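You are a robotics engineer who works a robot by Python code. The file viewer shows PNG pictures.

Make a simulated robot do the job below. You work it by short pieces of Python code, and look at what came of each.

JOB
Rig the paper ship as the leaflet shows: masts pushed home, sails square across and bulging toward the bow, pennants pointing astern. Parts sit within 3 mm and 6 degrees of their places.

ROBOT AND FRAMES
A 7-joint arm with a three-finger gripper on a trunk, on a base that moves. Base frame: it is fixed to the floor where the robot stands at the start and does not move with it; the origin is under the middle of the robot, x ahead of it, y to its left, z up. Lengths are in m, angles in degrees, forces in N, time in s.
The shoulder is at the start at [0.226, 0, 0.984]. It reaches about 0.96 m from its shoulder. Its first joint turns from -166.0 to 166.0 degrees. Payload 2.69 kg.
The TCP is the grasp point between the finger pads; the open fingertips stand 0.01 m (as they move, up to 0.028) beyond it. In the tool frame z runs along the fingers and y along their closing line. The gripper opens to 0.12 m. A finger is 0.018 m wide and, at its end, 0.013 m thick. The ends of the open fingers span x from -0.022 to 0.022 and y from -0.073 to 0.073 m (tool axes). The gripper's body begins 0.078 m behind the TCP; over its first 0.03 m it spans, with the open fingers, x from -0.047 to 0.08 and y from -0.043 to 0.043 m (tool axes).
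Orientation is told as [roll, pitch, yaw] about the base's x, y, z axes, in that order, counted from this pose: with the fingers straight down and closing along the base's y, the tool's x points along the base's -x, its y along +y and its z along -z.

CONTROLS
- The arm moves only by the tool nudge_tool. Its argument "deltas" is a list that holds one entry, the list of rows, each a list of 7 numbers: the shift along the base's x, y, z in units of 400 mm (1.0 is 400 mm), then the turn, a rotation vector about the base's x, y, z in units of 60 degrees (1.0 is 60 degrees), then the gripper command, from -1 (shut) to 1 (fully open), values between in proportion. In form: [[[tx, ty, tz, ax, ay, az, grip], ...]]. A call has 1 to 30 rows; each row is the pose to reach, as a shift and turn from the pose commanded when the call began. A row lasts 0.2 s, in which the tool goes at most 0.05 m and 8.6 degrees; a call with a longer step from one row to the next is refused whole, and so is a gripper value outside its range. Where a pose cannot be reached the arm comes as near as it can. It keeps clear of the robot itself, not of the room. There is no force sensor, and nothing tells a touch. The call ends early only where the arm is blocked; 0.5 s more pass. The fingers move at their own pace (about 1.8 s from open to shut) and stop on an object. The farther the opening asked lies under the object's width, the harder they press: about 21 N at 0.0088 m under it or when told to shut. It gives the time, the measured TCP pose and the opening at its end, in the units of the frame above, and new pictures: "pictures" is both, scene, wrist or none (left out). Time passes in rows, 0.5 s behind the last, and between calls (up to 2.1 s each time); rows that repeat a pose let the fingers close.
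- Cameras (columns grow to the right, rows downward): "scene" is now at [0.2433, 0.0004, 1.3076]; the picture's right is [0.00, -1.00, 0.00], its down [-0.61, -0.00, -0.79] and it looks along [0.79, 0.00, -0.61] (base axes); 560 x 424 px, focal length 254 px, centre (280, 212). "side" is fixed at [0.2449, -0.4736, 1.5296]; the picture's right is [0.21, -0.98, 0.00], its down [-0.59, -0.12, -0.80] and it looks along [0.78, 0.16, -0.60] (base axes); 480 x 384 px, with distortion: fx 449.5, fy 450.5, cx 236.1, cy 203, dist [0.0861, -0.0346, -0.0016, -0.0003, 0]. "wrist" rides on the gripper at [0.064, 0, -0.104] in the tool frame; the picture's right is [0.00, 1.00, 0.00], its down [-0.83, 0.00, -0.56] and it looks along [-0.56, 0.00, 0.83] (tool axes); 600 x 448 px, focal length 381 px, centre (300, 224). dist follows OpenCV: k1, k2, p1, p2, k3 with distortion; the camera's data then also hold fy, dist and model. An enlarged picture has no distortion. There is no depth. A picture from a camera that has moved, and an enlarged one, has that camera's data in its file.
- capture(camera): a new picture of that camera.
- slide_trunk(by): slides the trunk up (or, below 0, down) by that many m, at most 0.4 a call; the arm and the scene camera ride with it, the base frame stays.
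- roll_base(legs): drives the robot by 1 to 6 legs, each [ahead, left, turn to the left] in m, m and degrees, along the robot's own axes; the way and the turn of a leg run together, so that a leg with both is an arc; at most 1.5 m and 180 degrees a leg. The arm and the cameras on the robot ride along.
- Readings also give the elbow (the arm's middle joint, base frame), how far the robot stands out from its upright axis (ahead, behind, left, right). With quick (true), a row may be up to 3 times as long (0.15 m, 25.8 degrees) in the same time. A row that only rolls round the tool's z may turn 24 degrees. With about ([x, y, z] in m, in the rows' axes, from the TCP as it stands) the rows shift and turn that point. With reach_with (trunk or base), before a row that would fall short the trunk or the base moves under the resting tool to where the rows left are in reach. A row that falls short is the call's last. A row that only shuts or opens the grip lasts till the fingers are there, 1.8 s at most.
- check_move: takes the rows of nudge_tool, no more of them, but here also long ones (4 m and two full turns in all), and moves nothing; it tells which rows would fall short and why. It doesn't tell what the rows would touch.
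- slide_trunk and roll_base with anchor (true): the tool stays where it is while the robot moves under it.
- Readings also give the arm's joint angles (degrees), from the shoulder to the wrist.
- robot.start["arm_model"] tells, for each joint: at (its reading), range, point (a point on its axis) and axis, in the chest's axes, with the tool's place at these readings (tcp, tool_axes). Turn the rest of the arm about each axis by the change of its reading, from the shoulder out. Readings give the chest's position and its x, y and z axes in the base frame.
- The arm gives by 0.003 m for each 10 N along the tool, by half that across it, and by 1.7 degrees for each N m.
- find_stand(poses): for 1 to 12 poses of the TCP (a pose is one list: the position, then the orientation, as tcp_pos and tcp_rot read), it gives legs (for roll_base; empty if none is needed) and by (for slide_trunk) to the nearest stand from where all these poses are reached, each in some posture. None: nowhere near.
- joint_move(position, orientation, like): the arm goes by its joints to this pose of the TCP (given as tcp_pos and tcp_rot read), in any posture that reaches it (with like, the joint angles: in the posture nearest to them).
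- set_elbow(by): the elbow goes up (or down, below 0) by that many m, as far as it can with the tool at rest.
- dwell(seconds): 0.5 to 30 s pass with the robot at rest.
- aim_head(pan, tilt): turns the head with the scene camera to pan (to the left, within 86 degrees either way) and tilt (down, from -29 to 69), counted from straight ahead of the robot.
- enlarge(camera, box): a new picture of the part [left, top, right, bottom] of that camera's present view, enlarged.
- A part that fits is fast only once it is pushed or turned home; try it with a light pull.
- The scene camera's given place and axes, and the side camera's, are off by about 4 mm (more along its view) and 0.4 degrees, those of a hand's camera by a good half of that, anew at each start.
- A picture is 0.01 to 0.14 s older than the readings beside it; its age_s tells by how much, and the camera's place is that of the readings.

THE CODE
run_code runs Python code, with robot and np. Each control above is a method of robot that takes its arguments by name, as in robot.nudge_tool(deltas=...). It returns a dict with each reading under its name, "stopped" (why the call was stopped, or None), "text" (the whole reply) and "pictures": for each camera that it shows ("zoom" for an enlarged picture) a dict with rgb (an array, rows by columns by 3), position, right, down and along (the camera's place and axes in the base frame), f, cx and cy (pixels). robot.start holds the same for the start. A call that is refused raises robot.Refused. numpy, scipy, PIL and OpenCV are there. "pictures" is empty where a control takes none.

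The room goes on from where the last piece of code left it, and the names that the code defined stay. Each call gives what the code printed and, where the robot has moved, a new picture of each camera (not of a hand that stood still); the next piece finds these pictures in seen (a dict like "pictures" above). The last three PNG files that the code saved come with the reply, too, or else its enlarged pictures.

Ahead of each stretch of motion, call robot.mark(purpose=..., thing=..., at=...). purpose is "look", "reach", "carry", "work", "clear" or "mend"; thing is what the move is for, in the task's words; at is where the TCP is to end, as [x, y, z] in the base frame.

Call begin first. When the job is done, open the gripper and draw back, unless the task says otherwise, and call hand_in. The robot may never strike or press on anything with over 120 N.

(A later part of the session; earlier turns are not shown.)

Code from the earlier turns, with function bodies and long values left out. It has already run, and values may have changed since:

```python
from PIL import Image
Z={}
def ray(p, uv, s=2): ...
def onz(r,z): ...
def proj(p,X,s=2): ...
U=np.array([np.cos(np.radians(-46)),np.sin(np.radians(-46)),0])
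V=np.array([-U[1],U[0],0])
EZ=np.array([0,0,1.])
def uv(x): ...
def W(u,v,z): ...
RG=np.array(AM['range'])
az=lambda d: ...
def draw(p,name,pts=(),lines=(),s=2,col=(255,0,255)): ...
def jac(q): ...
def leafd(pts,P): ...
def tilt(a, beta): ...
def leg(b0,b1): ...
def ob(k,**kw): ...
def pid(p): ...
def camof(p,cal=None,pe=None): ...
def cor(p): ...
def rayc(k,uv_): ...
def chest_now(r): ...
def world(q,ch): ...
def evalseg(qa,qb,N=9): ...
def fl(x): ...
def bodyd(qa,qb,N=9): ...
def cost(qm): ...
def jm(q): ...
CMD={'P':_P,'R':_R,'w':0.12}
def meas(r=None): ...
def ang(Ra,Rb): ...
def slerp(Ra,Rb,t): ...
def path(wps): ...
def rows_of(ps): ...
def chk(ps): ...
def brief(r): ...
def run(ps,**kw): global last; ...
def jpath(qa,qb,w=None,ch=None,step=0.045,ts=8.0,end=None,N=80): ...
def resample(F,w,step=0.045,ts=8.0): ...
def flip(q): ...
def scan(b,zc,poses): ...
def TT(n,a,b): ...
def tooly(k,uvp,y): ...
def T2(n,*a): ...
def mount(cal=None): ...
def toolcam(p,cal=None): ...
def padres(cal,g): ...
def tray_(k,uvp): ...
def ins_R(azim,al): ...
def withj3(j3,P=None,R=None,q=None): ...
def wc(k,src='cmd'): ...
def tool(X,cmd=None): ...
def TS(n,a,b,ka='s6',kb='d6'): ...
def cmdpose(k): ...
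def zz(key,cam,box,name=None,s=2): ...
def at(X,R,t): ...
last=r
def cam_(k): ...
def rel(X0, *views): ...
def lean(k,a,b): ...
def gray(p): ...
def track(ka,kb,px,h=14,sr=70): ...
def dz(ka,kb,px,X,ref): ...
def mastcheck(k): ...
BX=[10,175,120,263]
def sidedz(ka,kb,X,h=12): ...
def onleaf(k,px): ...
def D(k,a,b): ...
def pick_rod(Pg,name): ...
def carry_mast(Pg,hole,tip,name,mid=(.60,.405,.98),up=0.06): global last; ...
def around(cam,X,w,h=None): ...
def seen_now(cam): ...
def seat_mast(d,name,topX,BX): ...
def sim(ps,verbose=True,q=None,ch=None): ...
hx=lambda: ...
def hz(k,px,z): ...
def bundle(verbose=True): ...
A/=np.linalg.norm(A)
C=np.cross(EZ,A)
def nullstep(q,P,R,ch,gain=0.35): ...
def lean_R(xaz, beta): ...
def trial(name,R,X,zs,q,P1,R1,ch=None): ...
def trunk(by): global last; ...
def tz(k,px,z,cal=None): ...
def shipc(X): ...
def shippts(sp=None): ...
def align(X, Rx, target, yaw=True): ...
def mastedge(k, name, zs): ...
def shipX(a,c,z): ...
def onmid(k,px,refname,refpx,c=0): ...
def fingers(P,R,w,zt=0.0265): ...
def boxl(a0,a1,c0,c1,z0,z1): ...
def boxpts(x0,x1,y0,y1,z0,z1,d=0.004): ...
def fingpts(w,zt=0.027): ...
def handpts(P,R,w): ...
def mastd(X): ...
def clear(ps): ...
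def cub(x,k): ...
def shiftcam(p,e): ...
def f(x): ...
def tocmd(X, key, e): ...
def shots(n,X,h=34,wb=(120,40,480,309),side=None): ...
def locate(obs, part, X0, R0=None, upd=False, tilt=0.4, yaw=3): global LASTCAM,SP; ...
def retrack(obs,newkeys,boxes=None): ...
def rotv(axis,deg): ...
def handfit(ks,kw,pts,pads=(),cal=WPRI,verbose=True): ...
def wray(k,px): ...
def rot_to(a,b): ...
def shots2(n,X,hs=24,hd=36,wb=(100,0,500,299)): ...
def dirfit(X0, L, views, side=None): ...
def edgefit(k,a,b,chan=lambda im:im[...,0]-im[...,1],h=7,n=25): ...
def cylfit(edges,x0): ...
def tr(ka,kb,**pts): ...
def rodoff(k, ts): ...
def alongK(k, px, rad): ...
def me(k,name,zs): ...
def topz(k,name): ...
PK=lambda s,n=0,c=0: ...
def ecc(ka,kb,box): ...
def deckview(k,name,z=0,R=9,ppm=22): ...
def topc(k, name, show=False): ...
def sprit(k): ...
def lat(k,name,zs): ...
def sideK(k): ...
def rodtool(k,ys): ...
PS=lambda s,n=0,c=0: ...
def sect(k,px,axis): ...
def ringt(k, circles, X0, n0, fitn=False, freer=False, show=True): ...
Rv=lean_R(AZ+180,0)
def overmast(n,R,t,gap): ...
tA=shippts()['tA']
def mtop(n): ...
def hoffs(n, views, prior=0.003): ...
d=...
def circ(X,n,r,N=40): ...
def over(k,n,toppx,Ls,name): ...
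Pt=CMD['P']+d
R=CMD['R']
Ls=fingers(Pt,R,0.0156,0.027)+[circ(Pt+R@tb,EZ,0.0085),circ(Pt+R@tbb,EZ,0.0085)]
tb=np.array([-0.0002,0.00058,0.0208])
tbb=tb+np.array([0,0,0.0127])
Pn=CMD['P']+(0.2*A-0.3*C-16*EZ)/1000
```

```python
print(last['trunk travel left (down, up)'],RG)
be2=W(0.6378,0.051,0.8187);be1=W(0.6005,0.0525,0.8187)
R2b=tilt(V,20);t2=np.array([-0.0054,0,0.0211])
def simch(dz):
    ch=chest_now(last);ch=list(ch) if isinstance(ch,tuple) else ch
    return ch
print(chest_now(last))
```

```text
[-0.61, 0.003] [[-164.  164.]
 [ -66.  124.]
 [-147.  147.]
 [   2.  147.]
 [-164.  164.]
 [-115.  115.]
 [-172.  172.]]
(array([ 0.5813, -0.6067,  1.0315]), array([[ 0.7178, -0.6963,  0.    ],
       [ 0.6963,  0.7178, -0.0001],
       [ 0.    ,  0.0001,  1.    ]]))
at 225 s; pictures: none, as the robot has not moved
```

```python
def pathfrom(P,R,w,F,w2=None):
    return resample([(P,R)]+F,w if w2 is None else w2)
P0=CMD['P'].copy()
for nm,R_,X,tt in (('be2',R2b,be2,t2),('be1',lean_R(270,0),be1,np.array([0,0,0.023]))):
  for dz in (0.0,0.06,0.10,0.14,0.18):
    Pg=at(X,R_,tt)+dz*EZ
    F=[(P0,Rv),(P0+0.025*EZ,Rv),(W(0.28,0.41,1.065),Rv),(W(0.45,0.37,1.065),slerp(Rv,R_,0.4)),(W(0.64,0.25,1.05),R_),(Pg+0.03*EZ,R_),(Pg,R_)]
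    print(nm,dz,end=' ');sim(resample(F,0.024))
```

```text
be2 0.0 sim: n 22 q [103. 104. -88. 144. 113. -95.  41.] elbow [ 0.8454 -0.1567  1.12  ] min elbow z 1.120 leaf 0.104 err 0.0000 wrist top 1.300 margin 1
be2 0.06 sim: n 21 q [105. 108. -77. 142. 123. -99.  39.] elbow [ 0.8353 -0.1682  1.1485] min elbow z 1.148 leaf 0.104 err 0.0000 wrist top 1.300 margin 1
be2 0.1 sim: n 20 q [ 106.  110.  -70.  140.  130. -103.   38.] elbow [ 0.828  -0.1739  1.1652] min elbow z 1.165 leaf 0.104 err 0.0000 wrist top 1.300 margin 1
be2 0.14 sim: n 20 q [ 107.  112.  -64.  137.  135. -107.   37.] elbow [ 0.8217 -0.177   1.1787] min elbow z 1.175 leaf 0.104 err 0.0000 wrist top 1.300 margin 1
be2 0.18 sim: n 20 q [ 107.  113.  -59.  133.  140. -111.   37.] elbow [ 0.8154 -0.1774  1.1916] min elbow z 1.175 leaf 0.104 err 0.0000 wrist top 1.300 margin 1
be1 0.0 sim: n 21 q [109. 124. -87. 147. 118. -66.  30.] elbow [ 0.7898 -0.1795  1.2341] min elbow z 1.102 leaf 0.102 err 0.0562 wrist top 1.300 margin 0
be1 0.06 sim: n 21 q [119. 124. -69. 147. 129. -74.  28.] elbow [ 0.7685 -0.226   1.2431] min elbow z 1.120 leaf 0.104 err 0.0406 wrist top 1.300 margin 0
be1 0.1 sim: n 20 q [115. 109. -58. 147. 129. -90.  38.] elbow [ 0.8119 -0.2276  1.1692] min elbow z 1.125 leaf 0.104 err 0.0234 wrist top 1.300 margin 0
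be1 0.14 sim: n 20 q [ 111.  102.  -48.  147.  133. -100.   45.] elbow [ 0.8309 -0.2118  1.1314] min elbow z 1.131 leaf 0.104 err 0.0017 wrist top 1.300 margin 0
be1 0.18 sim: n 20 q [ 111.  105.  -43.  142.  138. -103.   44.] elbow [ 0.8246 -0.211   1.1513] min elbow z 1.151 leaf 0.104 err 0.0000 wrist top 1.300 margin 5
at 225 s; pictures: none, as the robot has not moved
```

```python
P0=CMD['P'].copy();P1=P0+0.03*EZ
robot.mark(purpose='clear',thing='black bead',at=fl(P1))
run(path([(P0,Rv,0.024),(P1,Rv,0.024,0.02)]))
zz('d95','side',list(BX),'d95.png');print(topc('d95','A'))
R2b=tilt(V,21);Pg=at(be2,R2b,t2);Ppre=Pg+0.022*EZ
F=[(P1,Rv),(W(0.28,0.41,1.06),Rv),(W(0.45,0.37,1.05),slerp(Rv,R2b,0.4)),(W(0.64,0.25,0.99),R2b),(Pg+0.06*EZ+0.03*V,R2b),(Ppre,R2b)]
ps=resample(F,0.024);sim(ps);clear(ps);chk(ps+[(Pg,R2b,0.024)])
```

```text
t 226.0 tcp [0.2379 0.4797 1.0608] dev mm(u,v,z) [-1.7 -0.6  1.1] rot dev 0.17 w 0.0241 q [-1.4, 114.8, -93.1, 40.6, 108.9, -106.6, 140.0] elbow [0.451  0.2111 1.1817] chest z 1.0315 stopped None
(-0.89, -0.3)
sim: n 20 q [103. 106. -84. 143. 117. -97.  40.] elbow [ 0.8424 -0.1563  1.1311] min elbow z 1.131 leaf 0.112 err 0.0000 wrist top 1.295 margin 3
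hand: leaflet 0.098 masts mm {'A': np.float64(24.8), 'M': np.float64(25.7), 'F': np.float64(46.2)} lowest z 0.8292
every row is in reach
at 226 s; pictures: scene, wrist, side, d95.png
```

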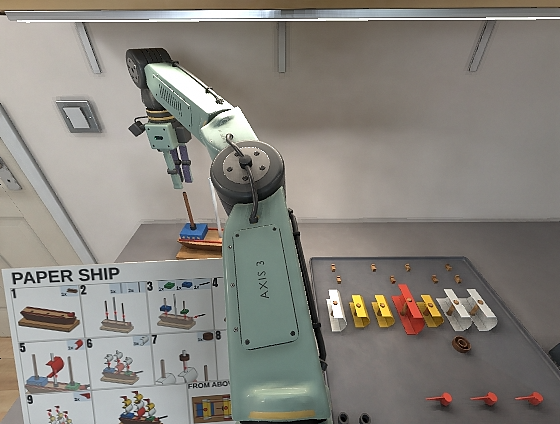

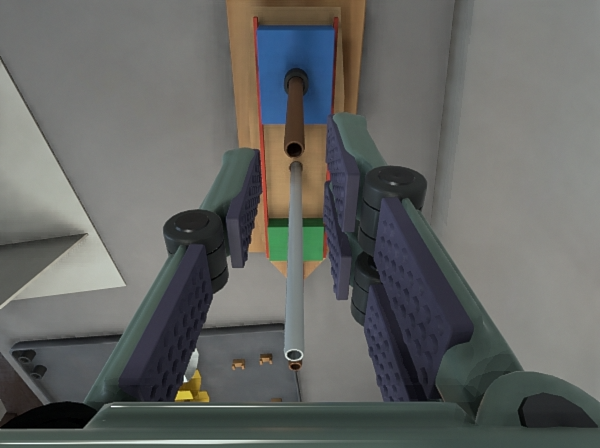

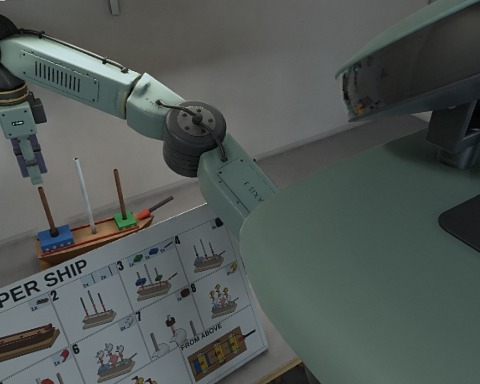

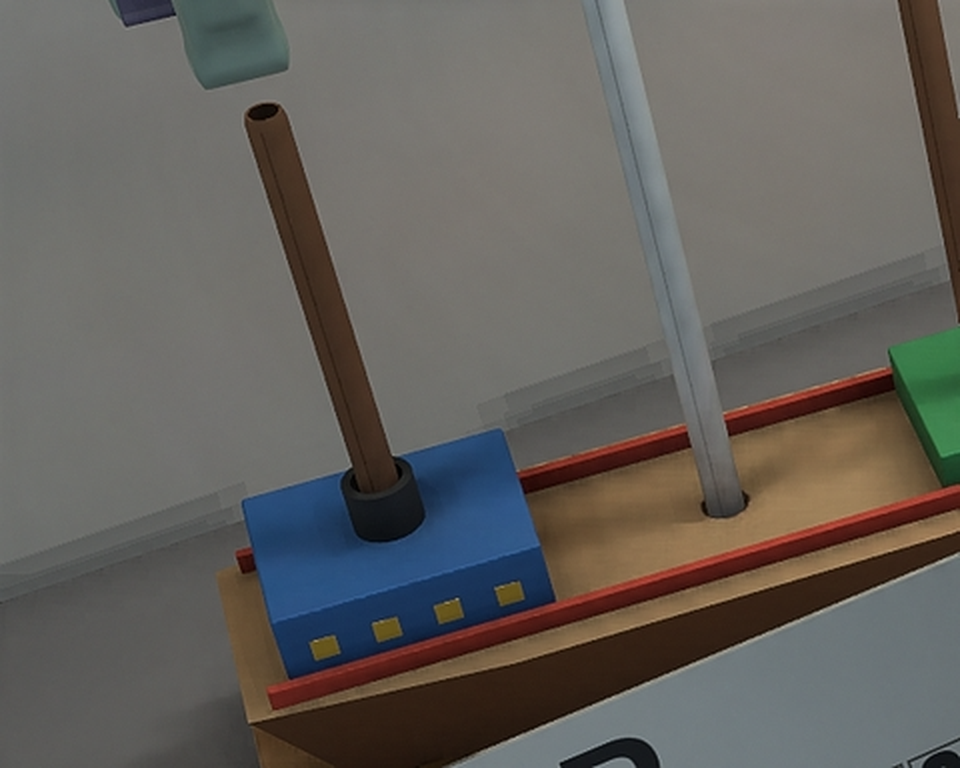

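```python
zs=[0.045,0.06,0.09,0.11,0.13,0.14]
zz('d95b','side',[0,140,165,272]);zz('d95c','side',list(BX))
for k in ['d75','d76','d77','d79','d80','d81','d86','d87','d90','d94','d95','d95b','d95c']:
    try:print(k,int(Z[k]['f']),me(k,'A',zs),topc(k,'A'),'|',topc(k,'M'))
    except Exception as e:print(k,e)
```

```text
d75 2407    -      -      -      -      -      -   None | None
d76 2407    -      -      -      -      -      -   None | None
d77 2407    -      -      -      -      -      -   None | None
d79 1971    -      -      -      -      -      -   None | (-0.66, -0.23)
d80 1971    -      -      -      -      -      -   None | (-0.66, -0.23)
d81 1971    -      -      -      -      -      -   None | (-0.66, -0.23)
d86 2407    -      -      -      -      -      -   None | None
d87 2407    -      -      -      -      -      -   None | None
d90 1316  -0.38  -0.42  -0.52  -0.54  -0.62  -0.66 (-0.6, -0.26) | (-0.7, -0.35)
d94 1316  -0.34  -0.36  -0.43  -0.46  -0.55    -   None | (-0.61, -0.33)
d95 1979  -0.66  -0.73  -0.80  -0.84  -0.89  -0.92 (-0.89, -0.3) | None
d95b 1316  -0.63  -0.68  -0.78  -0.82  -0.86  -0.90 (-0.67, -0.36) | (-0.68, -0.34)
d95c 1979  -0.66  -0.73  -0.80  -0.84  -0.90  -0.93 (-0.89, -0.3) | None
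at 226 s; pictures: 546_zoom.png, 547_zoom.png
```

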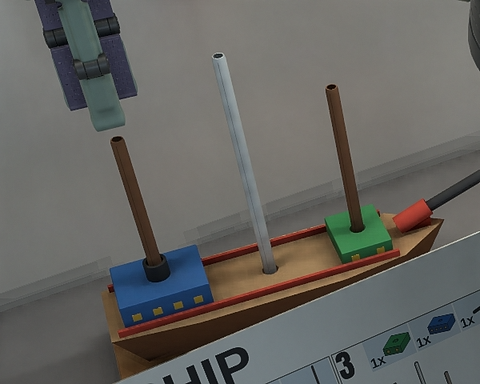

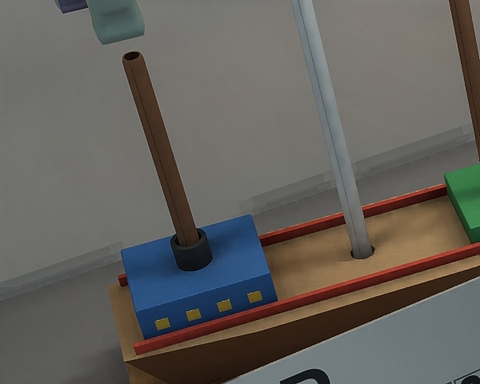

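```python
zs=[0.045,0.09,0.135]
for k in Z:
    if Z[k].get('cam')=='side' and k[0]=='d' and Z[k]['f']>900:
        o=[]
        for n in 'AMF':
            try:
                m=me(k,n,zs);t_=topc(k,n)
            except Exception as e:m='';t_=None
            o.append('%s %s %s'%(n,m,t_) if (t_ or m.replace('-','').strip()) else '')
        if any(o):print(k,'t=%.0f'%Z[k]['rd'].get('clock',0) if 'rd' in Z[k] else '',int(Z[k]['f']),' | '.join(o))
```

```text
d7 t=39 2681 A  -0.51  -0.43    -   None | M    -     1.99    -   None | 
d10 t=42 1979 A   0.06   0.33   0.51 (0.57, -0.03) | M   0.01    -      -   None | F    -    -1.56    -   None
d11 t=43 1979 A  -0.39  -0.50  -0.53 (-0.46, 0.32) | M  -0.22    -      -   None | 
d12 t=43 1979 A  -0.50    -    -0.62 None | M  -0.76    -      -   None | 
d13 t=46 1979 A  -0.13   0.02   0.05 (0.13, 0.14) | M    -      -    -1.06 None | F    -    -1.51    -   None
d14 t=47 1979 A  -0.21  -0.11  -0.14 (-0.1, 0.3) |  | F    -    -1.45    -   None
d15 t=48 1979 A  -0.45  -0.58  -0.68 (-0.63, -0.03) | M    -      -     0.37 None | F    -    -1.99    -   None
d16 t=49 1979 A  -0.17  -0.07  -0.33 None |  | 
d17 t=53 1979 A   0.03   0.33   0.39 (0.47, -0.06) | M    -      -     0.70 None | 
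d18 t=55 1979 A  -0.41    -    -0.63 (-0.57, 0.4) |  | F    -    -1.96    -   None
d19 t=56 1979 A  -0.43  -0.46  -0.67 (-0.66, -0.18) |  | F    -    -1.92    -   None
d21 t=69 2674  |  | F  -0.66    -      -   None
da t=72 1608 A  -0.38  -0.47  -0.61 (-0.56, -0.18) | M   0.65    -     1.00 (1.55, 0.39) | F    -     0.25   1.61 None
db t=74 1608 A  -0.38  -0.47  -0.61 (-0.55, -0.17) | M  -0.03    -      -   None | F    -    -1.14  -1.18 None
dc t=77 1608 A  -0.38  -0.47  -0.61 (-0.56, -0.17) | M   0.12    -    -0.14 (0.01, 0.16) | 
dd t=78 1608 A  -0.38  -0.47  -0.61 (-0.55, -0.17) | M   0.04    -    -0.50 (-0.47, 0.17) | 
de t=80 1608 A  -0.38  -0.47  -0.61 (-0.54, -0.17) | M   0.72   0.73   1.02 (1.67, 1.31) | 
df t=80 1608 A  -0.38  -0.47  -0.62 (-0.57, -0.21) | M    -    -2.26    -   None | 
dg t=80 1608 A  -0.38  -0.47  -0.61 (-0.54, -0.17) | M   0.82   1.26   1.81 (2.57, 1.14) | 
dh t=83 1608 A  -0.38  -0.47  -0.61 (-0.55, -0.17) | M   0.06    -    -0.50 (-0.38, 0.8) | 
di t=87 1608 A  -0.38  -0.47  -0.61 (-0.56, -0.17) | M   0.28    -     0.06 (0.26, 0.16) | F    -      -     0.81 None
dj t=88 1608 A  -0.38  -0.47  -0.61 (-0.54, -0.18) | M  -0.28  -0.36  -0.57 (-0.58, -0.26) | 
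dk t=92 1608 A  -0.37  -0.47  -0.61 (-0.55, -0.17) | M  -0.20  -0.50  -0.57 (-0.58, -0.26) | 
d26 t=98 2667  | M  -0.20  -0.47    -   None | F   0.14   0.20    -   None
d27 t=101 1971  | M  -0.18  -0.51  -0.56 (-0.6, -0.24) | F   0.26   0.54   0.64 (0.71, -0.03)
d28 t=102 1971  | M  -0.18  -0.49  -0.55 (-0.6, -0.24) | F  -0.22  -0.36  -0.43 (-0.36, 0.51)
d29 t=105 1971  | M  -0.18  -0.49  -0.55 (-0.6, -0.24) | F   0.19   0.33   0.49 (0.55, -0.07)
d30 t=107 1971  | M  -0.19  -0.49  -0.55 (-0.6, -0.24) | F  -0.12  -0.19  -0.27 None
d31 t=111 1971  | M  -0.19  -0.51  -0.55 (-0.6, -0.25) | F   0.26    -     0.61 (0.68, -0.05)
d32 t=112 1971  | M  -0.18  -0.49  -0.55 (-0.6, -0.24) | F  -0.21  -0.23  -0.38 (-0.31, 0.53)
d37 t=128 2716  | M    -      -    -0.54 None | F    -      -    -0.41 None
d40 t=130 1971  | M  -0.22  -0.46  -0.53 (-0.63, -0.27) | F  -0.14  -0.19    -   (-0.2, 0.4)
d41 t=132 1971  | M    -    -0.45  -0.53 (-0.64, -0.23) | F    -    -0.34    -   None
d42 t=133 2709  | M  -0.21    -      -   None | F   0.10   0.05    -   None
d43 t=133 1971  | M    -    -0.46  -0.54 (-0.64, -0.23) | F   0.13   0.09    -   None
d44 t=135 2709  | M  -0.21    -      -   None | F   0.10    -      -   None
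d45 t=135 1971  | M  -0.31  -0.48  -0.59 (-0.6, -0.24) | F   0.14    -      -   None
d48 t=142 1971  | M  -0.18  -0.48  -0.56 (-0.6, -0.24) | F  -0.06  -0.20  -0.28 (-0.31, -0.08)
d50 t=149 1316 A  -0.36  -0.49  -0.60 None | M  -0.02  -0.62  -0.50 (-0.57, -0.31) | F  -0.08  -0.13  -0.25 (-0.31, -0.2)
d51 t=150 1316 A  -0.36  -0.49  -0.53 None | M  -0.00  -0.63  -0.49 (-0.57, -0.31) | F  -0.09  -0.13  -0.25 (-0.31, -0.2)
d52 t=151 1316 A  -0.37  -0.49    -   None | M   0.05  -0.60  -0.48 (-0.58, -0.32) | F  -0.08  -0.13  -0.25 (-0.31, -0.2)
d53 t=153 1316 A    -    -0.13    -   None | M  -0.21  -0.55  -0.50 None | F  -0.07  -0.12  -0.25 (-0.66, -1.29)
d55 t=160 1316 A  -0.36  -0.48  -0.59 (-0.57, -0.25) | M  -0.08  -0.54  -0.48 (-0.64, -0.37) | F  -0.08  -0.14  -0.25 (-0.29, -0.19)
d57 t=165 2407  |  | F  -0.08  -0.20  -0.32 None
d58 t=166 2407  |  | F  -0.08  -0.19  -0.32 None
d59 t=168 2407  |  | F  -0.08  -0.20  -0.32 None
d60 t=169 2407  |  | F  -0.08  -0.20  -0.32 None
d61 t=169 2407  |  | F  -0.08  -0.20  -0.32 None
d62 t=171 2407  |  | F  -0.08  -0.20  -0.32 None
d63 t=173 2407  |  | F  -0.08  -0.20  -0.32 None
d64 t=175 2407  |  | F  -0.09  -0.21  -0.33 None
d65 t=176 2407  |  | F  -0.09  -0.21  -0.33 None
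d65m t=176 5433  | M  -0.27    -      -   None | 
d66 t=179 2407  |  | F  -0.09  -0.21  -0.33 None
d67 t=180 2407  |  | F  -0.09  -0.21  -0.33 None
d68 t=182 2407  |  | F  -0.09  -0.21  -0.33 None
d69 t=183 2407  |  | F  -0.09  -0.21  -0.33 None
d70 t=184 2407  |  | F  -0.09  -0.21  -0.33 None
d71 t=185 2407  |  | F  -0.10  -0.21  -0.33 None
d72 t=186 2407  |  | F  -0.09  -0.21  -0.33 None
d73 t=189 2407  |  | F  -0.09  -0.21  -0.33 None
d74 t=190 2407  |  | F  -0.11  -0.21  -0.33 (-0.34, -0.04)
d75 t=192 2407  |  | F  -0.11  -0.21  -0.33 (-0.34, -0.04)
d76 t=194 2407  |  | F  -0.11  -0.22  -0.33 (-0.34, -0.04)
d77 t=195 2407  |  | F  -0.11  -0.22  -0.34 (-0.35, -0.04)
d78 t=196 1971  | M  -0.24  -0.48  -0.58 (-0.65, -0.23) | F  -0.10  -0.23  -0.31 None
d79 t=198 1971  | M  -0.23  -0.56  -0.58 (-0.66, -0.23) | F  -0.10  -0.23    -   None
d80 t=200 1971  | M  -0.23  -0.49  -0.57 (-0.66, -0.23) | F  -0.69  -0.83  -0.74 None
d81 t=202 1971  | M  -0.23  -0.50  -0.56 (-0.66, -0.23) | F  -0.54  -0.83    -   None
d82 t=204 1971  | M  -0.24  -0.59  -0.51 (-0.65, -0.24) | F  -0.24  -0.36  -0.45 (-0.4, 0.51)
d83 t=205 2407  |  | F  -0.25    -    -0.47 (-0.41, 0.56)
d84 t=209 2407  |  | F  -0.25  -0.22  -0.47 (-0.41, 0.56)
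d85 t=210 2407  |  | F  -0.25  -0.22  -0.47 (-0.41, 0.56)
d86 t=211 2407  |  | F  -0.25    -    -0.47 (-0.42, 0.56)
d87 t=212 2407  |  | F  -0.25    -    -0.47 (-0.42, 0.57)
d90 t=216 1316 A  -0.38  -0.52  -0.64 (-0.6, -0.26) | M  -0.07  -0.51  -0.52 (-0.7, -0.35) | F  -0.23  -0.31  -0.43 (-0.45, 0.25)
dtmp t=216 1971  | M  -0.20  -0.57  -0.57 (-0.63, -0.24) | F  -0.25  -0.38  -0.47 (-0.44, 0.47)
d92 t=223 3644 A    -      -    -0.64 (-0.53, -1.52) |  | 
d93 t=224 3644 A    -      -    -0.64 None |  | 
d94 t=225 1316 A  -0.34  -0.43    -   None | M  -0.20    -      -   (-0.61, -0.33) | F  -0.23  -0.32  -0.43 (-0.42, 0.29)
d95 t=226 1979 A  -0.66  -0.80  -0.89 (-0.89, -0.3) | M  -0.25  -0.33  -0.57 None | 
d95b t=226 1316 A  -0.63  -0.78  -0.90 (-0.67, -0.36) | M  -0.19    -      -   (-0.68, -0.34) | F  -0.23  -0.31  -0.43 (-0.42, 0.29)
d95c t=226 1979 A  -0.66  -0.80  -0.89 (-0.89, -0.3) | M  -0.26  -0.35  -0.55 None |
at 226 s; pictures: none, as the robot has not moved
```

```python
robot.mark(purpose='reach',thing='black bead',at=fl(Ppre))
run(ps)
zz('w96','wrist',[130,0,470,254],'w96.png')
zz('s96','scene',[318,380,376,424],'s96.png')
```

```text
t 230.5 tcp [0.6381 0.0539 0.8624] dev mm(u,v,z) [0.3 0.3 0.1] rot dev 0.54 w 0.0241 q [102.6, 101.8, -83.8, 143.7, 115.4, -99.6, 41.7] elbow [ 0.8471 -0.1557  1.1134] chest z 1.0344 stopped None
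at 230 s; pictures: scene, wrist, side, w96.png, s96.png
```

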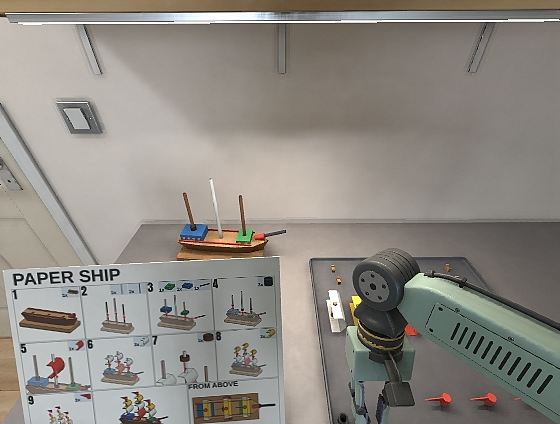

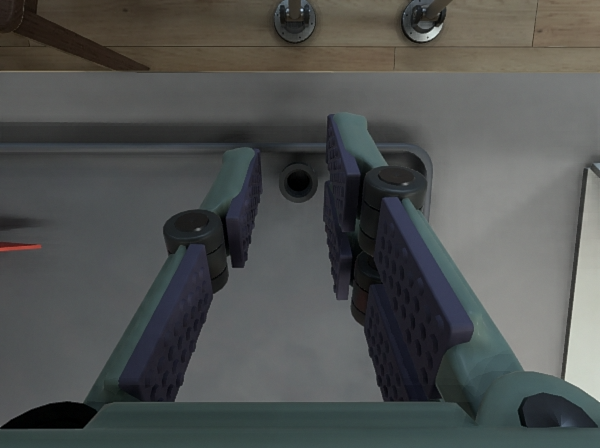

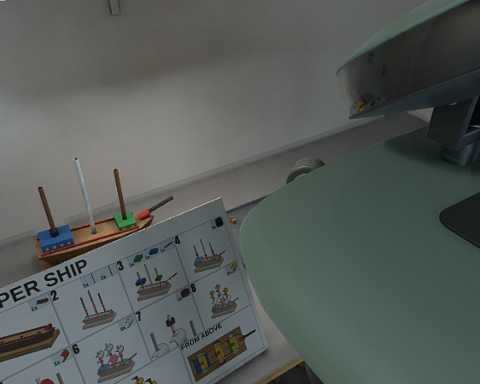

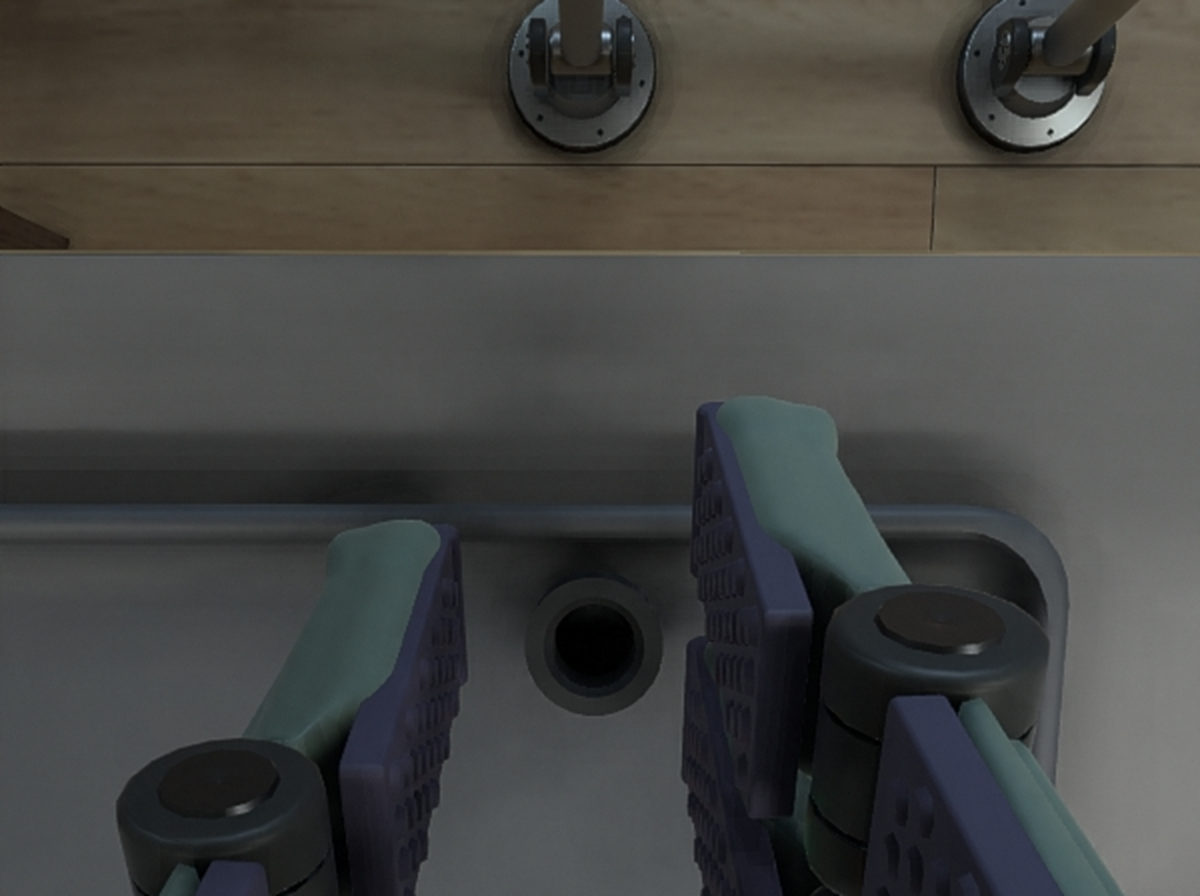

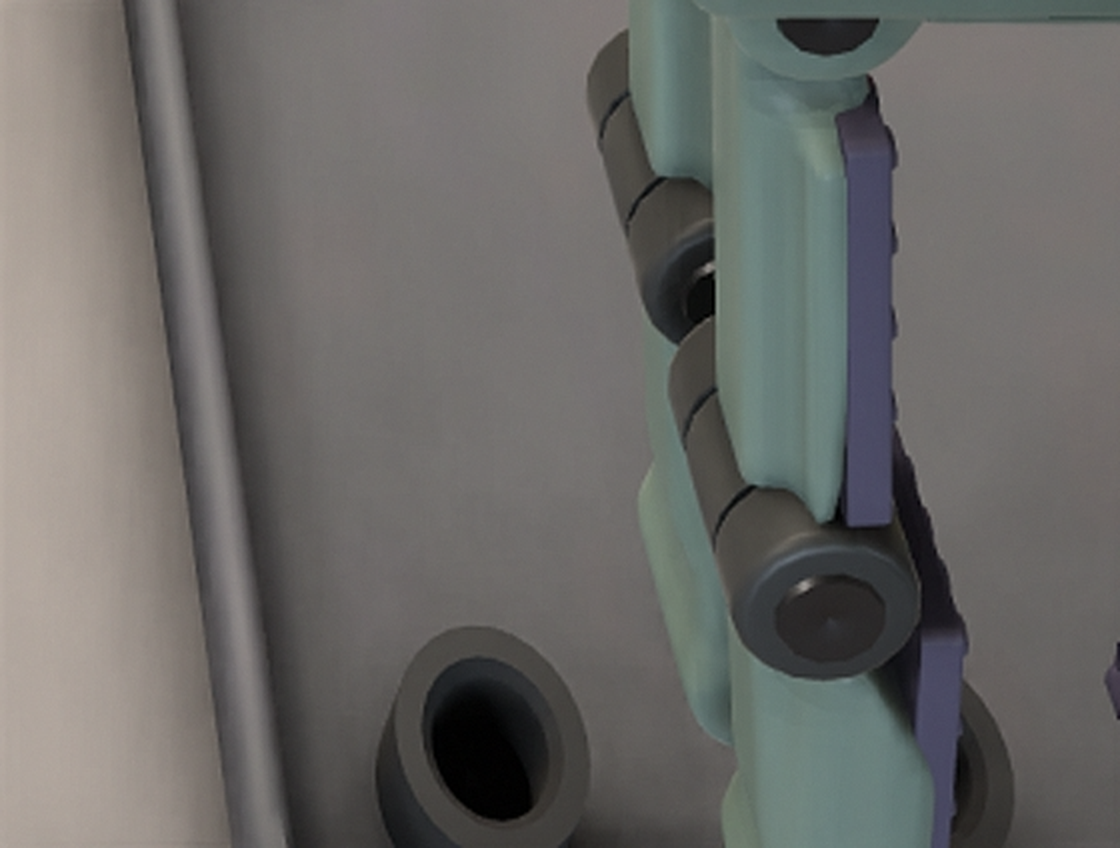

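```python
zz('w96b','wrist',[248,130,348,205],'w96b.png')
zz('w96c','wrist',[380,125,480,200],'w96c.png')
im=Z['w35b']['rgb'].astype('f4');im=np.clip((im-15)*2.6,0,255);Image.fromarray(im.astype('uint8')).resize((1200,896),Image.LANCZOS).save('a.png')
```

```text
at 230 s; pictures: w96b.png, w96c.png, a.png
```

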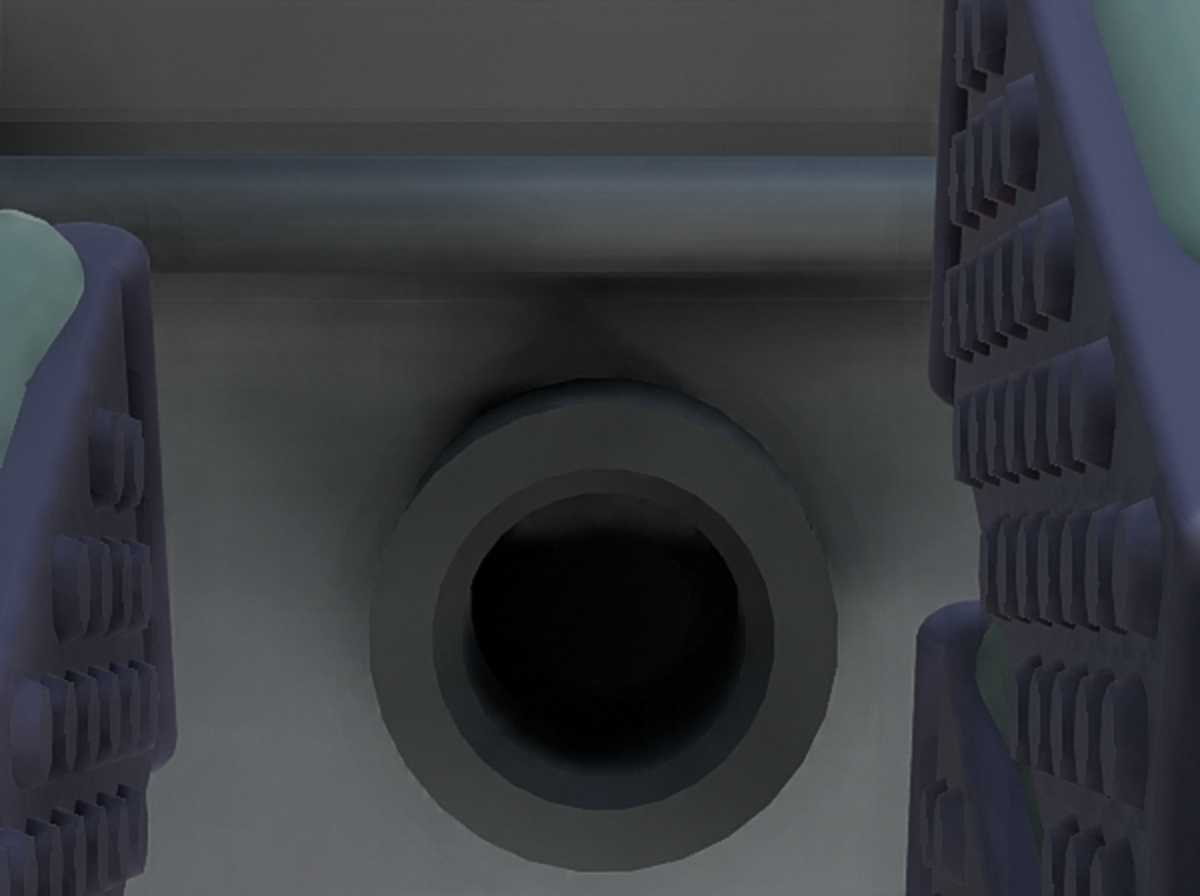

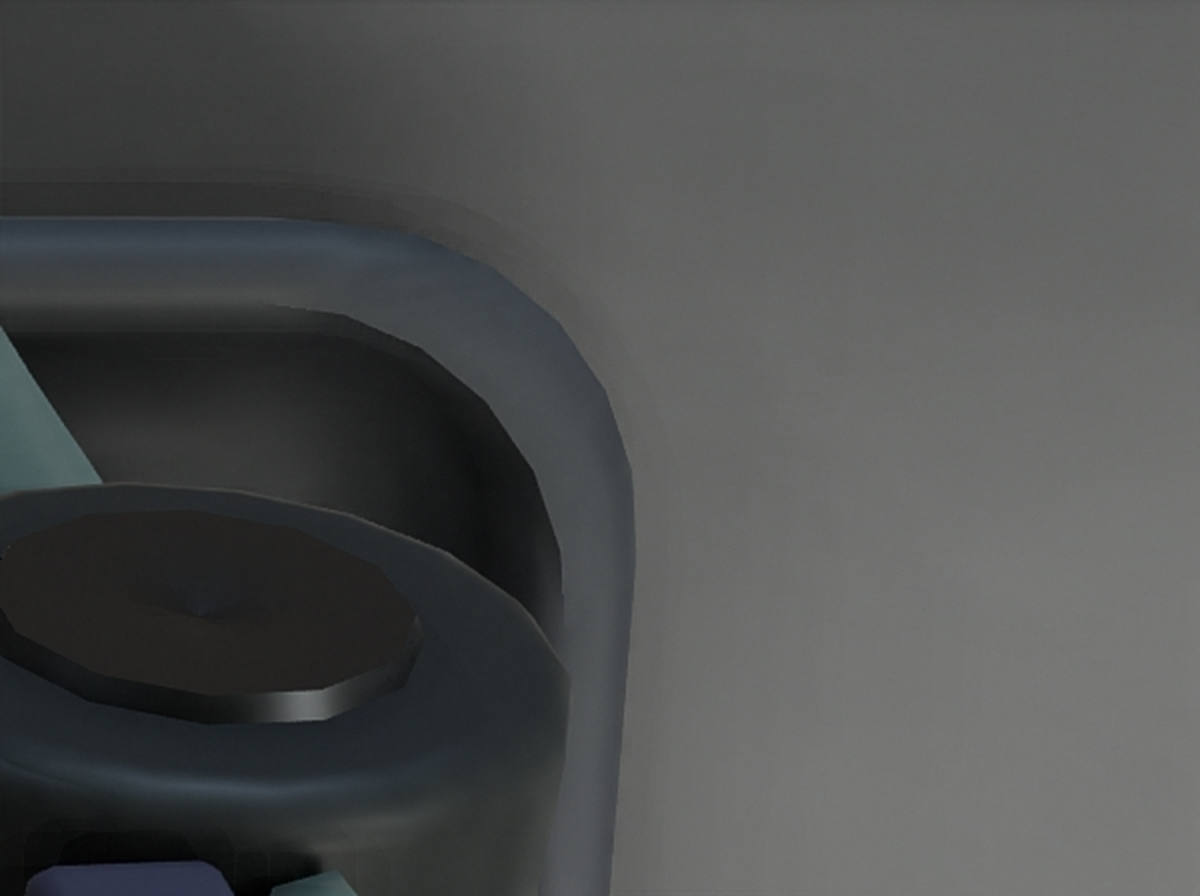

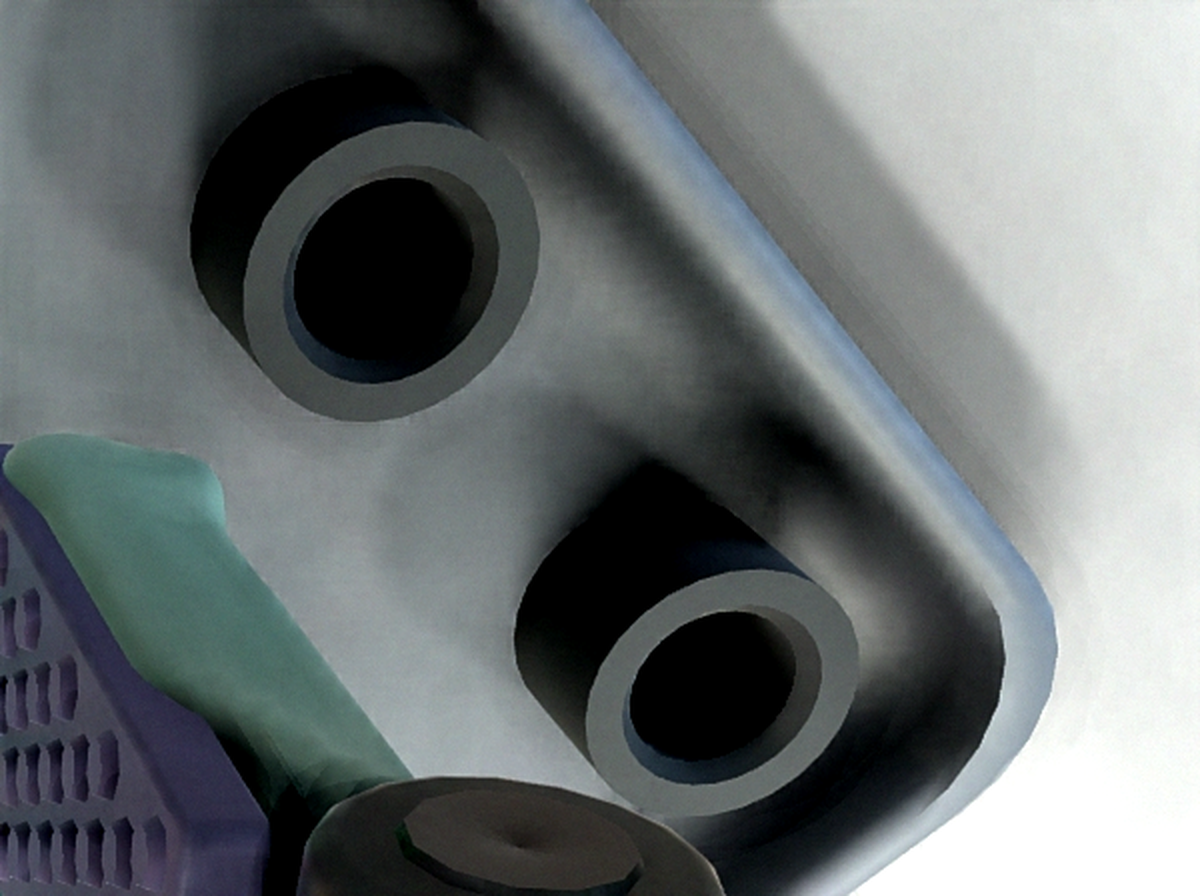

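```python
def ringw(k,circles,X0):
    P,R=Z[k]['cmd'];t,n=ringt(k,circles,R.T@(X0-P),R.T@(-EZ));return P+R@t
b2=ringw('w96b',[(0.0085,0,[(369,640),(838,640),(603,403),(603,872),(437,805),(770,805)]),(0.00618,0,[(432,640),(774,640),(603,468),(603,810)])],be2)
b2o=ringw('w35b',[(0.0085,0,[(243,295),(540,240),(420,122),(363,421),(300,180),(490,360)]),(0.00618,0,[(284,290),(499,250),(412,165),(372,383)])],be2)
b1o=ringw('w35b',[(0.0085,0,[(586,720),(858,660),(765,570),(680,816)]),(0.00618,0,[(623,715),(821,672),(750,606),(692,784)])],be1)
print(uv(b2),uv(b2o),uv(b1o),np.round(np.array([(b1o-b2o)@U,(b1o-b2o)@V,(b1o-b2o)[2]])*1000,1))
def tang(r1,r2,org,ax):
    # plane through both rays, cut at org by the section (ax,z): gives s(z) in mm
    o=r1[0];n=np.cross(r1[1],r2[1]);s=lambda z:-((org+z*EZ-o)@n)/(ax@n)*1000
    return s(0),(s(0.001)-s(0))
def show(nm,r1,r2,org,ax):
    s0,k=tang(r1,r2,org,ax);print(nm,'s at bead-top level %.1f, slope %.3f'%(s0,k),' at -2,-4,-6:',[round(s0+k*z,1) for z in (-2,-4,-6)]);return s0,k
print('front (s along V from be2)')
show('w96 out',wray('w96b',(200,156)),wray('w96b',(900,156)),b2,V)
show('w96 in',wray('w96b',(200,272)),wray('w96b',(900,272)),b2,V)
show('w35 out',wray('w35b',(588,0)),wray('w35b',(1025,560)),b2o,V)
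print('left (s along U from be1)')
b1=b2+(b1o-b2o)*np.array([1,1,0])
show('w96 out',wray('w96c',(632,600)),wray('w96',(1056,790)),b1,U)
show('w96 in',wray('w96c',(563,600)),wray('w96',(1035,780)),b1,U)
show('w35 out',wray('w35b',(990,785)),wray('w35b',(848,896)),b1o,U)
cs=cam_('s96');b1s=onz(ray(cs,(493,745)),0.8195)
show('s96 out',ray(cs,(228,840)),ray(cs,(123,0)),b1s,U)
show('s96 in',ray(cs,(290,845)),ray(cs,(175,0)),b1s,U)
print(uv(b1s))
```

```text
ring tool mm [-12.9   1.6  41.7] axis [-0.358  0.     0.934] max res mm 0.03
ring tool mm [26.89 52.12 42.59] axis [ 0. -0.  1.] max res mm 0.21
ring tool mm [ 0.62 78.44 42.25] axis [0. 0. 1.] max res mm 0.03
[0.6362 0.0506 0.8188] [0.6358 0.0524 0.8174] [0.5987 0.054  0.8177] [-37.1   1.6   0.3]
front (s along V from be2)
w96 out s at bead-top level -17.1, slope -0.010  at -2,-4,-6: [np.float64(-17.1), np.float64(-17.1), np.float64(-17.1)]
w96 in s at bead-top level -13.1, slope -0.035  at -2,-4,-6: [np.float64(-13.0), np.float64(-13.0), np.float64(-12.9)]
w35 out s at bead-top level -16.4, slope 0.156  at -2,-4,-6: [np.float64(-16.7), np.float64(-17.0), np.float64(-17.4)]
left (s along U from be1)
w96 out s at bead-top level -20.7, slope 0.348  at -2,-4,-6: [np.float64(-21.4), np.float64(-22.1), np.float64(-22.8)]
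w96 in s at bead-top level -18.1, slope 0.334  at -2,-4,-6: [np.float64(-18.8), np.float64(-19.5), np.float64(-20.1)]
w35 out s at bead-top level -18.9, slope 0.801  at -2,-4,-6: [np.float64(-20.5), np.float64(-22.1), np.float64(-23.7)]
s96 out s at bead-top level -24.4, slope -0.153  at -2,-4,-6: [np.float64(-24.1), np.float64(-23.8), np.float64(-23.5)]
s96 in s at bead-top level -19.1, slope -0.164  at -2,-4,-6: [np.float64(-18.8), np.float64(-18.5), np.float64(-18.1)]
[0.6004 0.0518 0.8195]
at 230 s; pictures: none, as the robot has not moved
```

```python
t2=np.array([-0.0056,0,0.0207]);Pg=at(b2,R2b,t2);print(uv(Pg))
robot.mark(purpose='reach',thing='black bead',at=fl(Pg))
run(path([(Pg+0.010*EZ,R2b,0.024,0.02),(Pg+0.003*EZ,R2b,0.024),(Pg,R2b,0.024)]))
zz('w97','wrist',[226,130,366,235],'w97.png')
zz('s97','scene',[324,384,377,424],'s97.png')
```

```text
[0.6362 0.0528 0.8401]
t 231.3 tcp [0.6369 0.0542 0.8392] dev mm(u,v,z) [ 0.7  1.4 -0.9] rot dev 0.41 w 0.0241 q [101.9, 100.3, -87.8, 144.3, 111.6, -98.3, 42.4] elbow [ 0.8551 -0.1518  1.1018] chest z 1.0344 stopped None
at 231 s; pictures: scene, wrist, side, w97.png, s97.png
```

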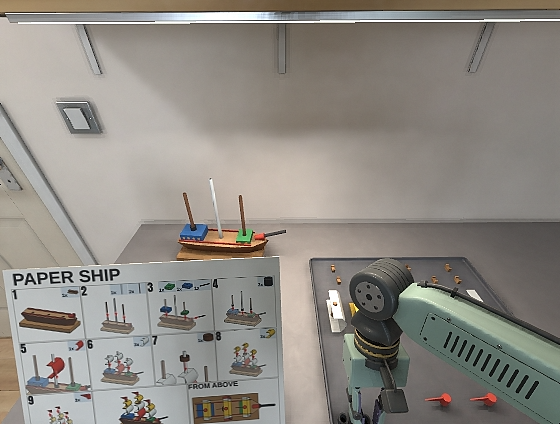

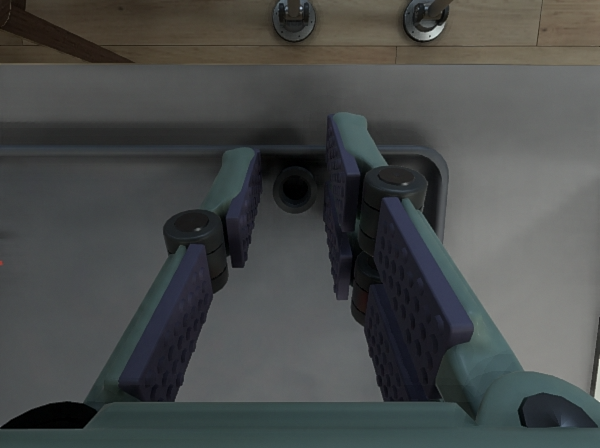

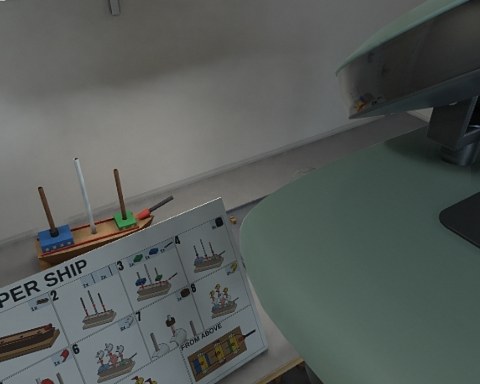

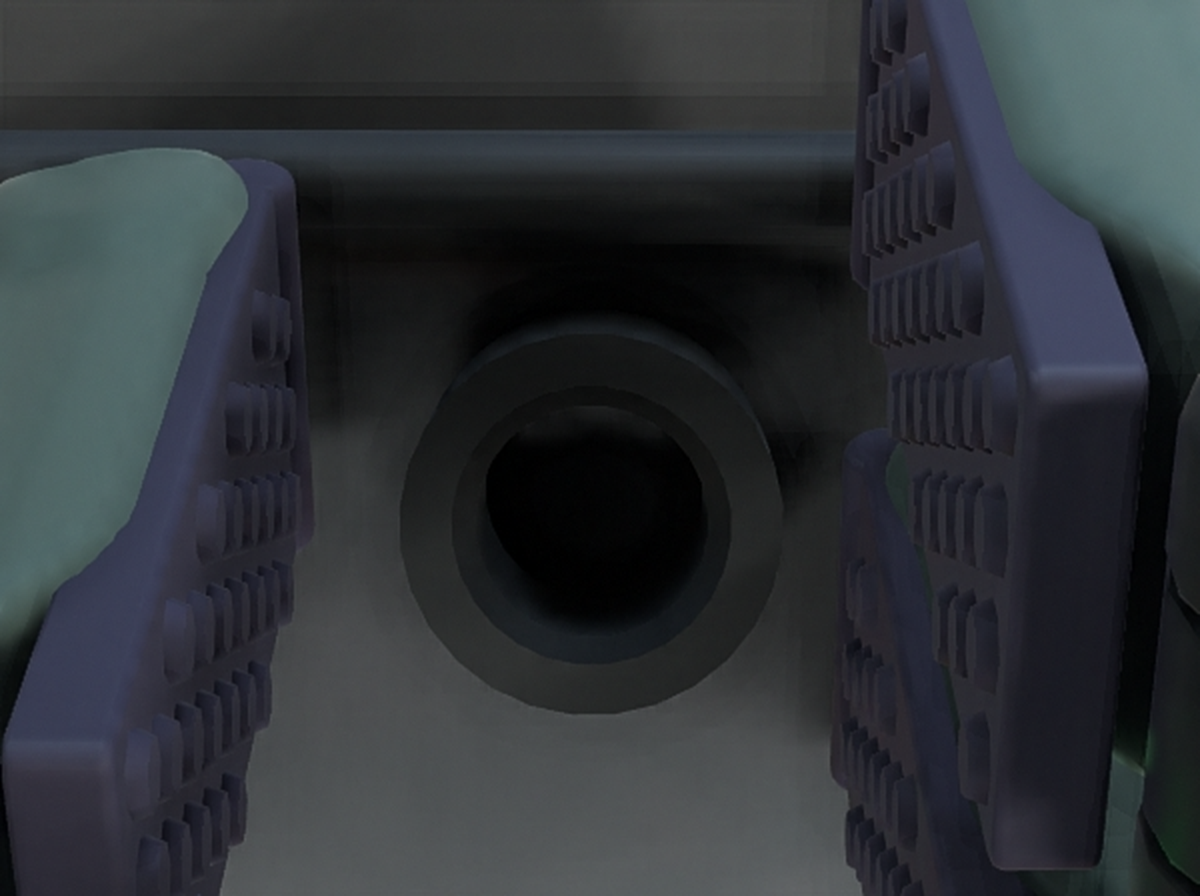

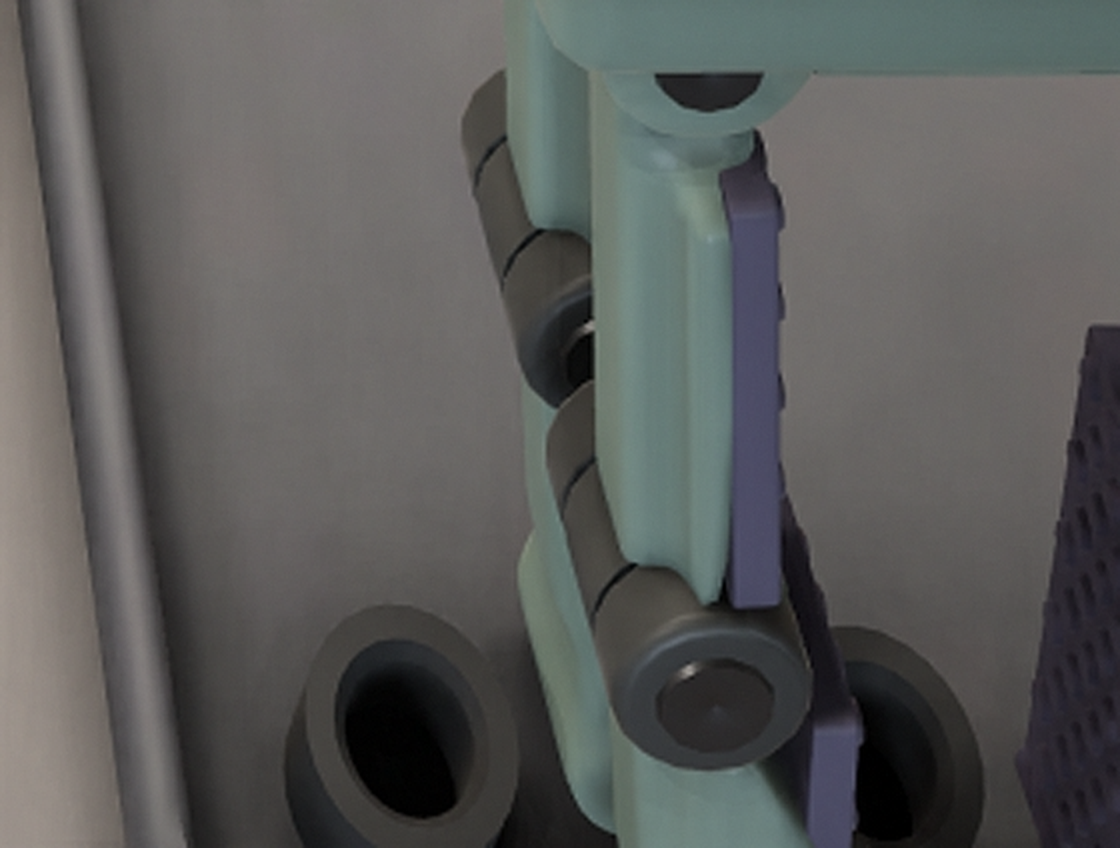

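```python
n2=R2b.T@(-EZ)
t,n=ringt('w97',[(0.0085,0,[(400,524),(783,524),(591,333),(591,715),(456,659),(727,659)]),(0.00618,0,[(452,524),(731,524),(591,385),(591,664)])],t2,n2)
for px in [(312,540),(296,180),(845,440),(835,775),(853,275)]:print(px,tz('w97',px,0.027),tz('w97',px,0.0255))
```

```text
ring tool mm [-5.84  0.41 21.64] axis [-0.358 -0.     0.934] max res mm 0.04
(312, 540) [ -9.5101 -12.5898  27.    ] [ -8.6794 -12.423   25.5   ]
(296, 180) [  8.23   -12.3224  27.    ] [  8.8592 -12.1586  25.5   ]
(845, 440) [-4.3368 11.8832 27.    ] [-3.5649 11.7721 25.5   ]
(835, 775) [-22.4916  12.0622  27.    ] [-21.5135  11.9491  25.5   ]
(853, 275) [ 3.781  11.9384 27.    ] [ 4.4607 11.8267 25.5   ]
at 231 s; pictures: none, as the robot has not moved
```

```python
Pg=CMD['P']-0.001*EZ+0.0002*V
run(path([(Pg,R2b,0.024),(Pg,R2b,0.012)]))
robot.mark(purpose='carry',thing='black bead',at=fl(Pg+0.04*EZ))
run(path([(Pg+0.012*EZ,R2b,0.012),(Pg+0.045*EZ+0.01*V,R2b,0.012)]))
zz('w98','wrist',[226,130,366,235],'w98.png')
```

```text
t 232.1 tcp [0.6366 0.0545 0.8387] dev mm(u,v,z) [ 0.4  1.5 -0.4] rot dev 0.40 w 0.0172 q [101.8, 100.3, -87.9, 144.2, 111.5, -98.2, 42.4] elbow [ 0.8489 -0.1501  1.1008] chest z 1.0344 stopped None
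t 233.0 tcp [0.6361 0.0615 0.8854] dev mm(u,v,z) [-0.1 -1.5  1.3] rot dev 0.41 w 0.0172 q [101.2, 102.8, -80.0, 141.8, 119.4, -101.5, 42.2] elbow [ 0.8484 -0.1459  1.1215] chest z 1.0343 stopped None
at 233 s; pictures: scene, wrist, side, w98.png
```

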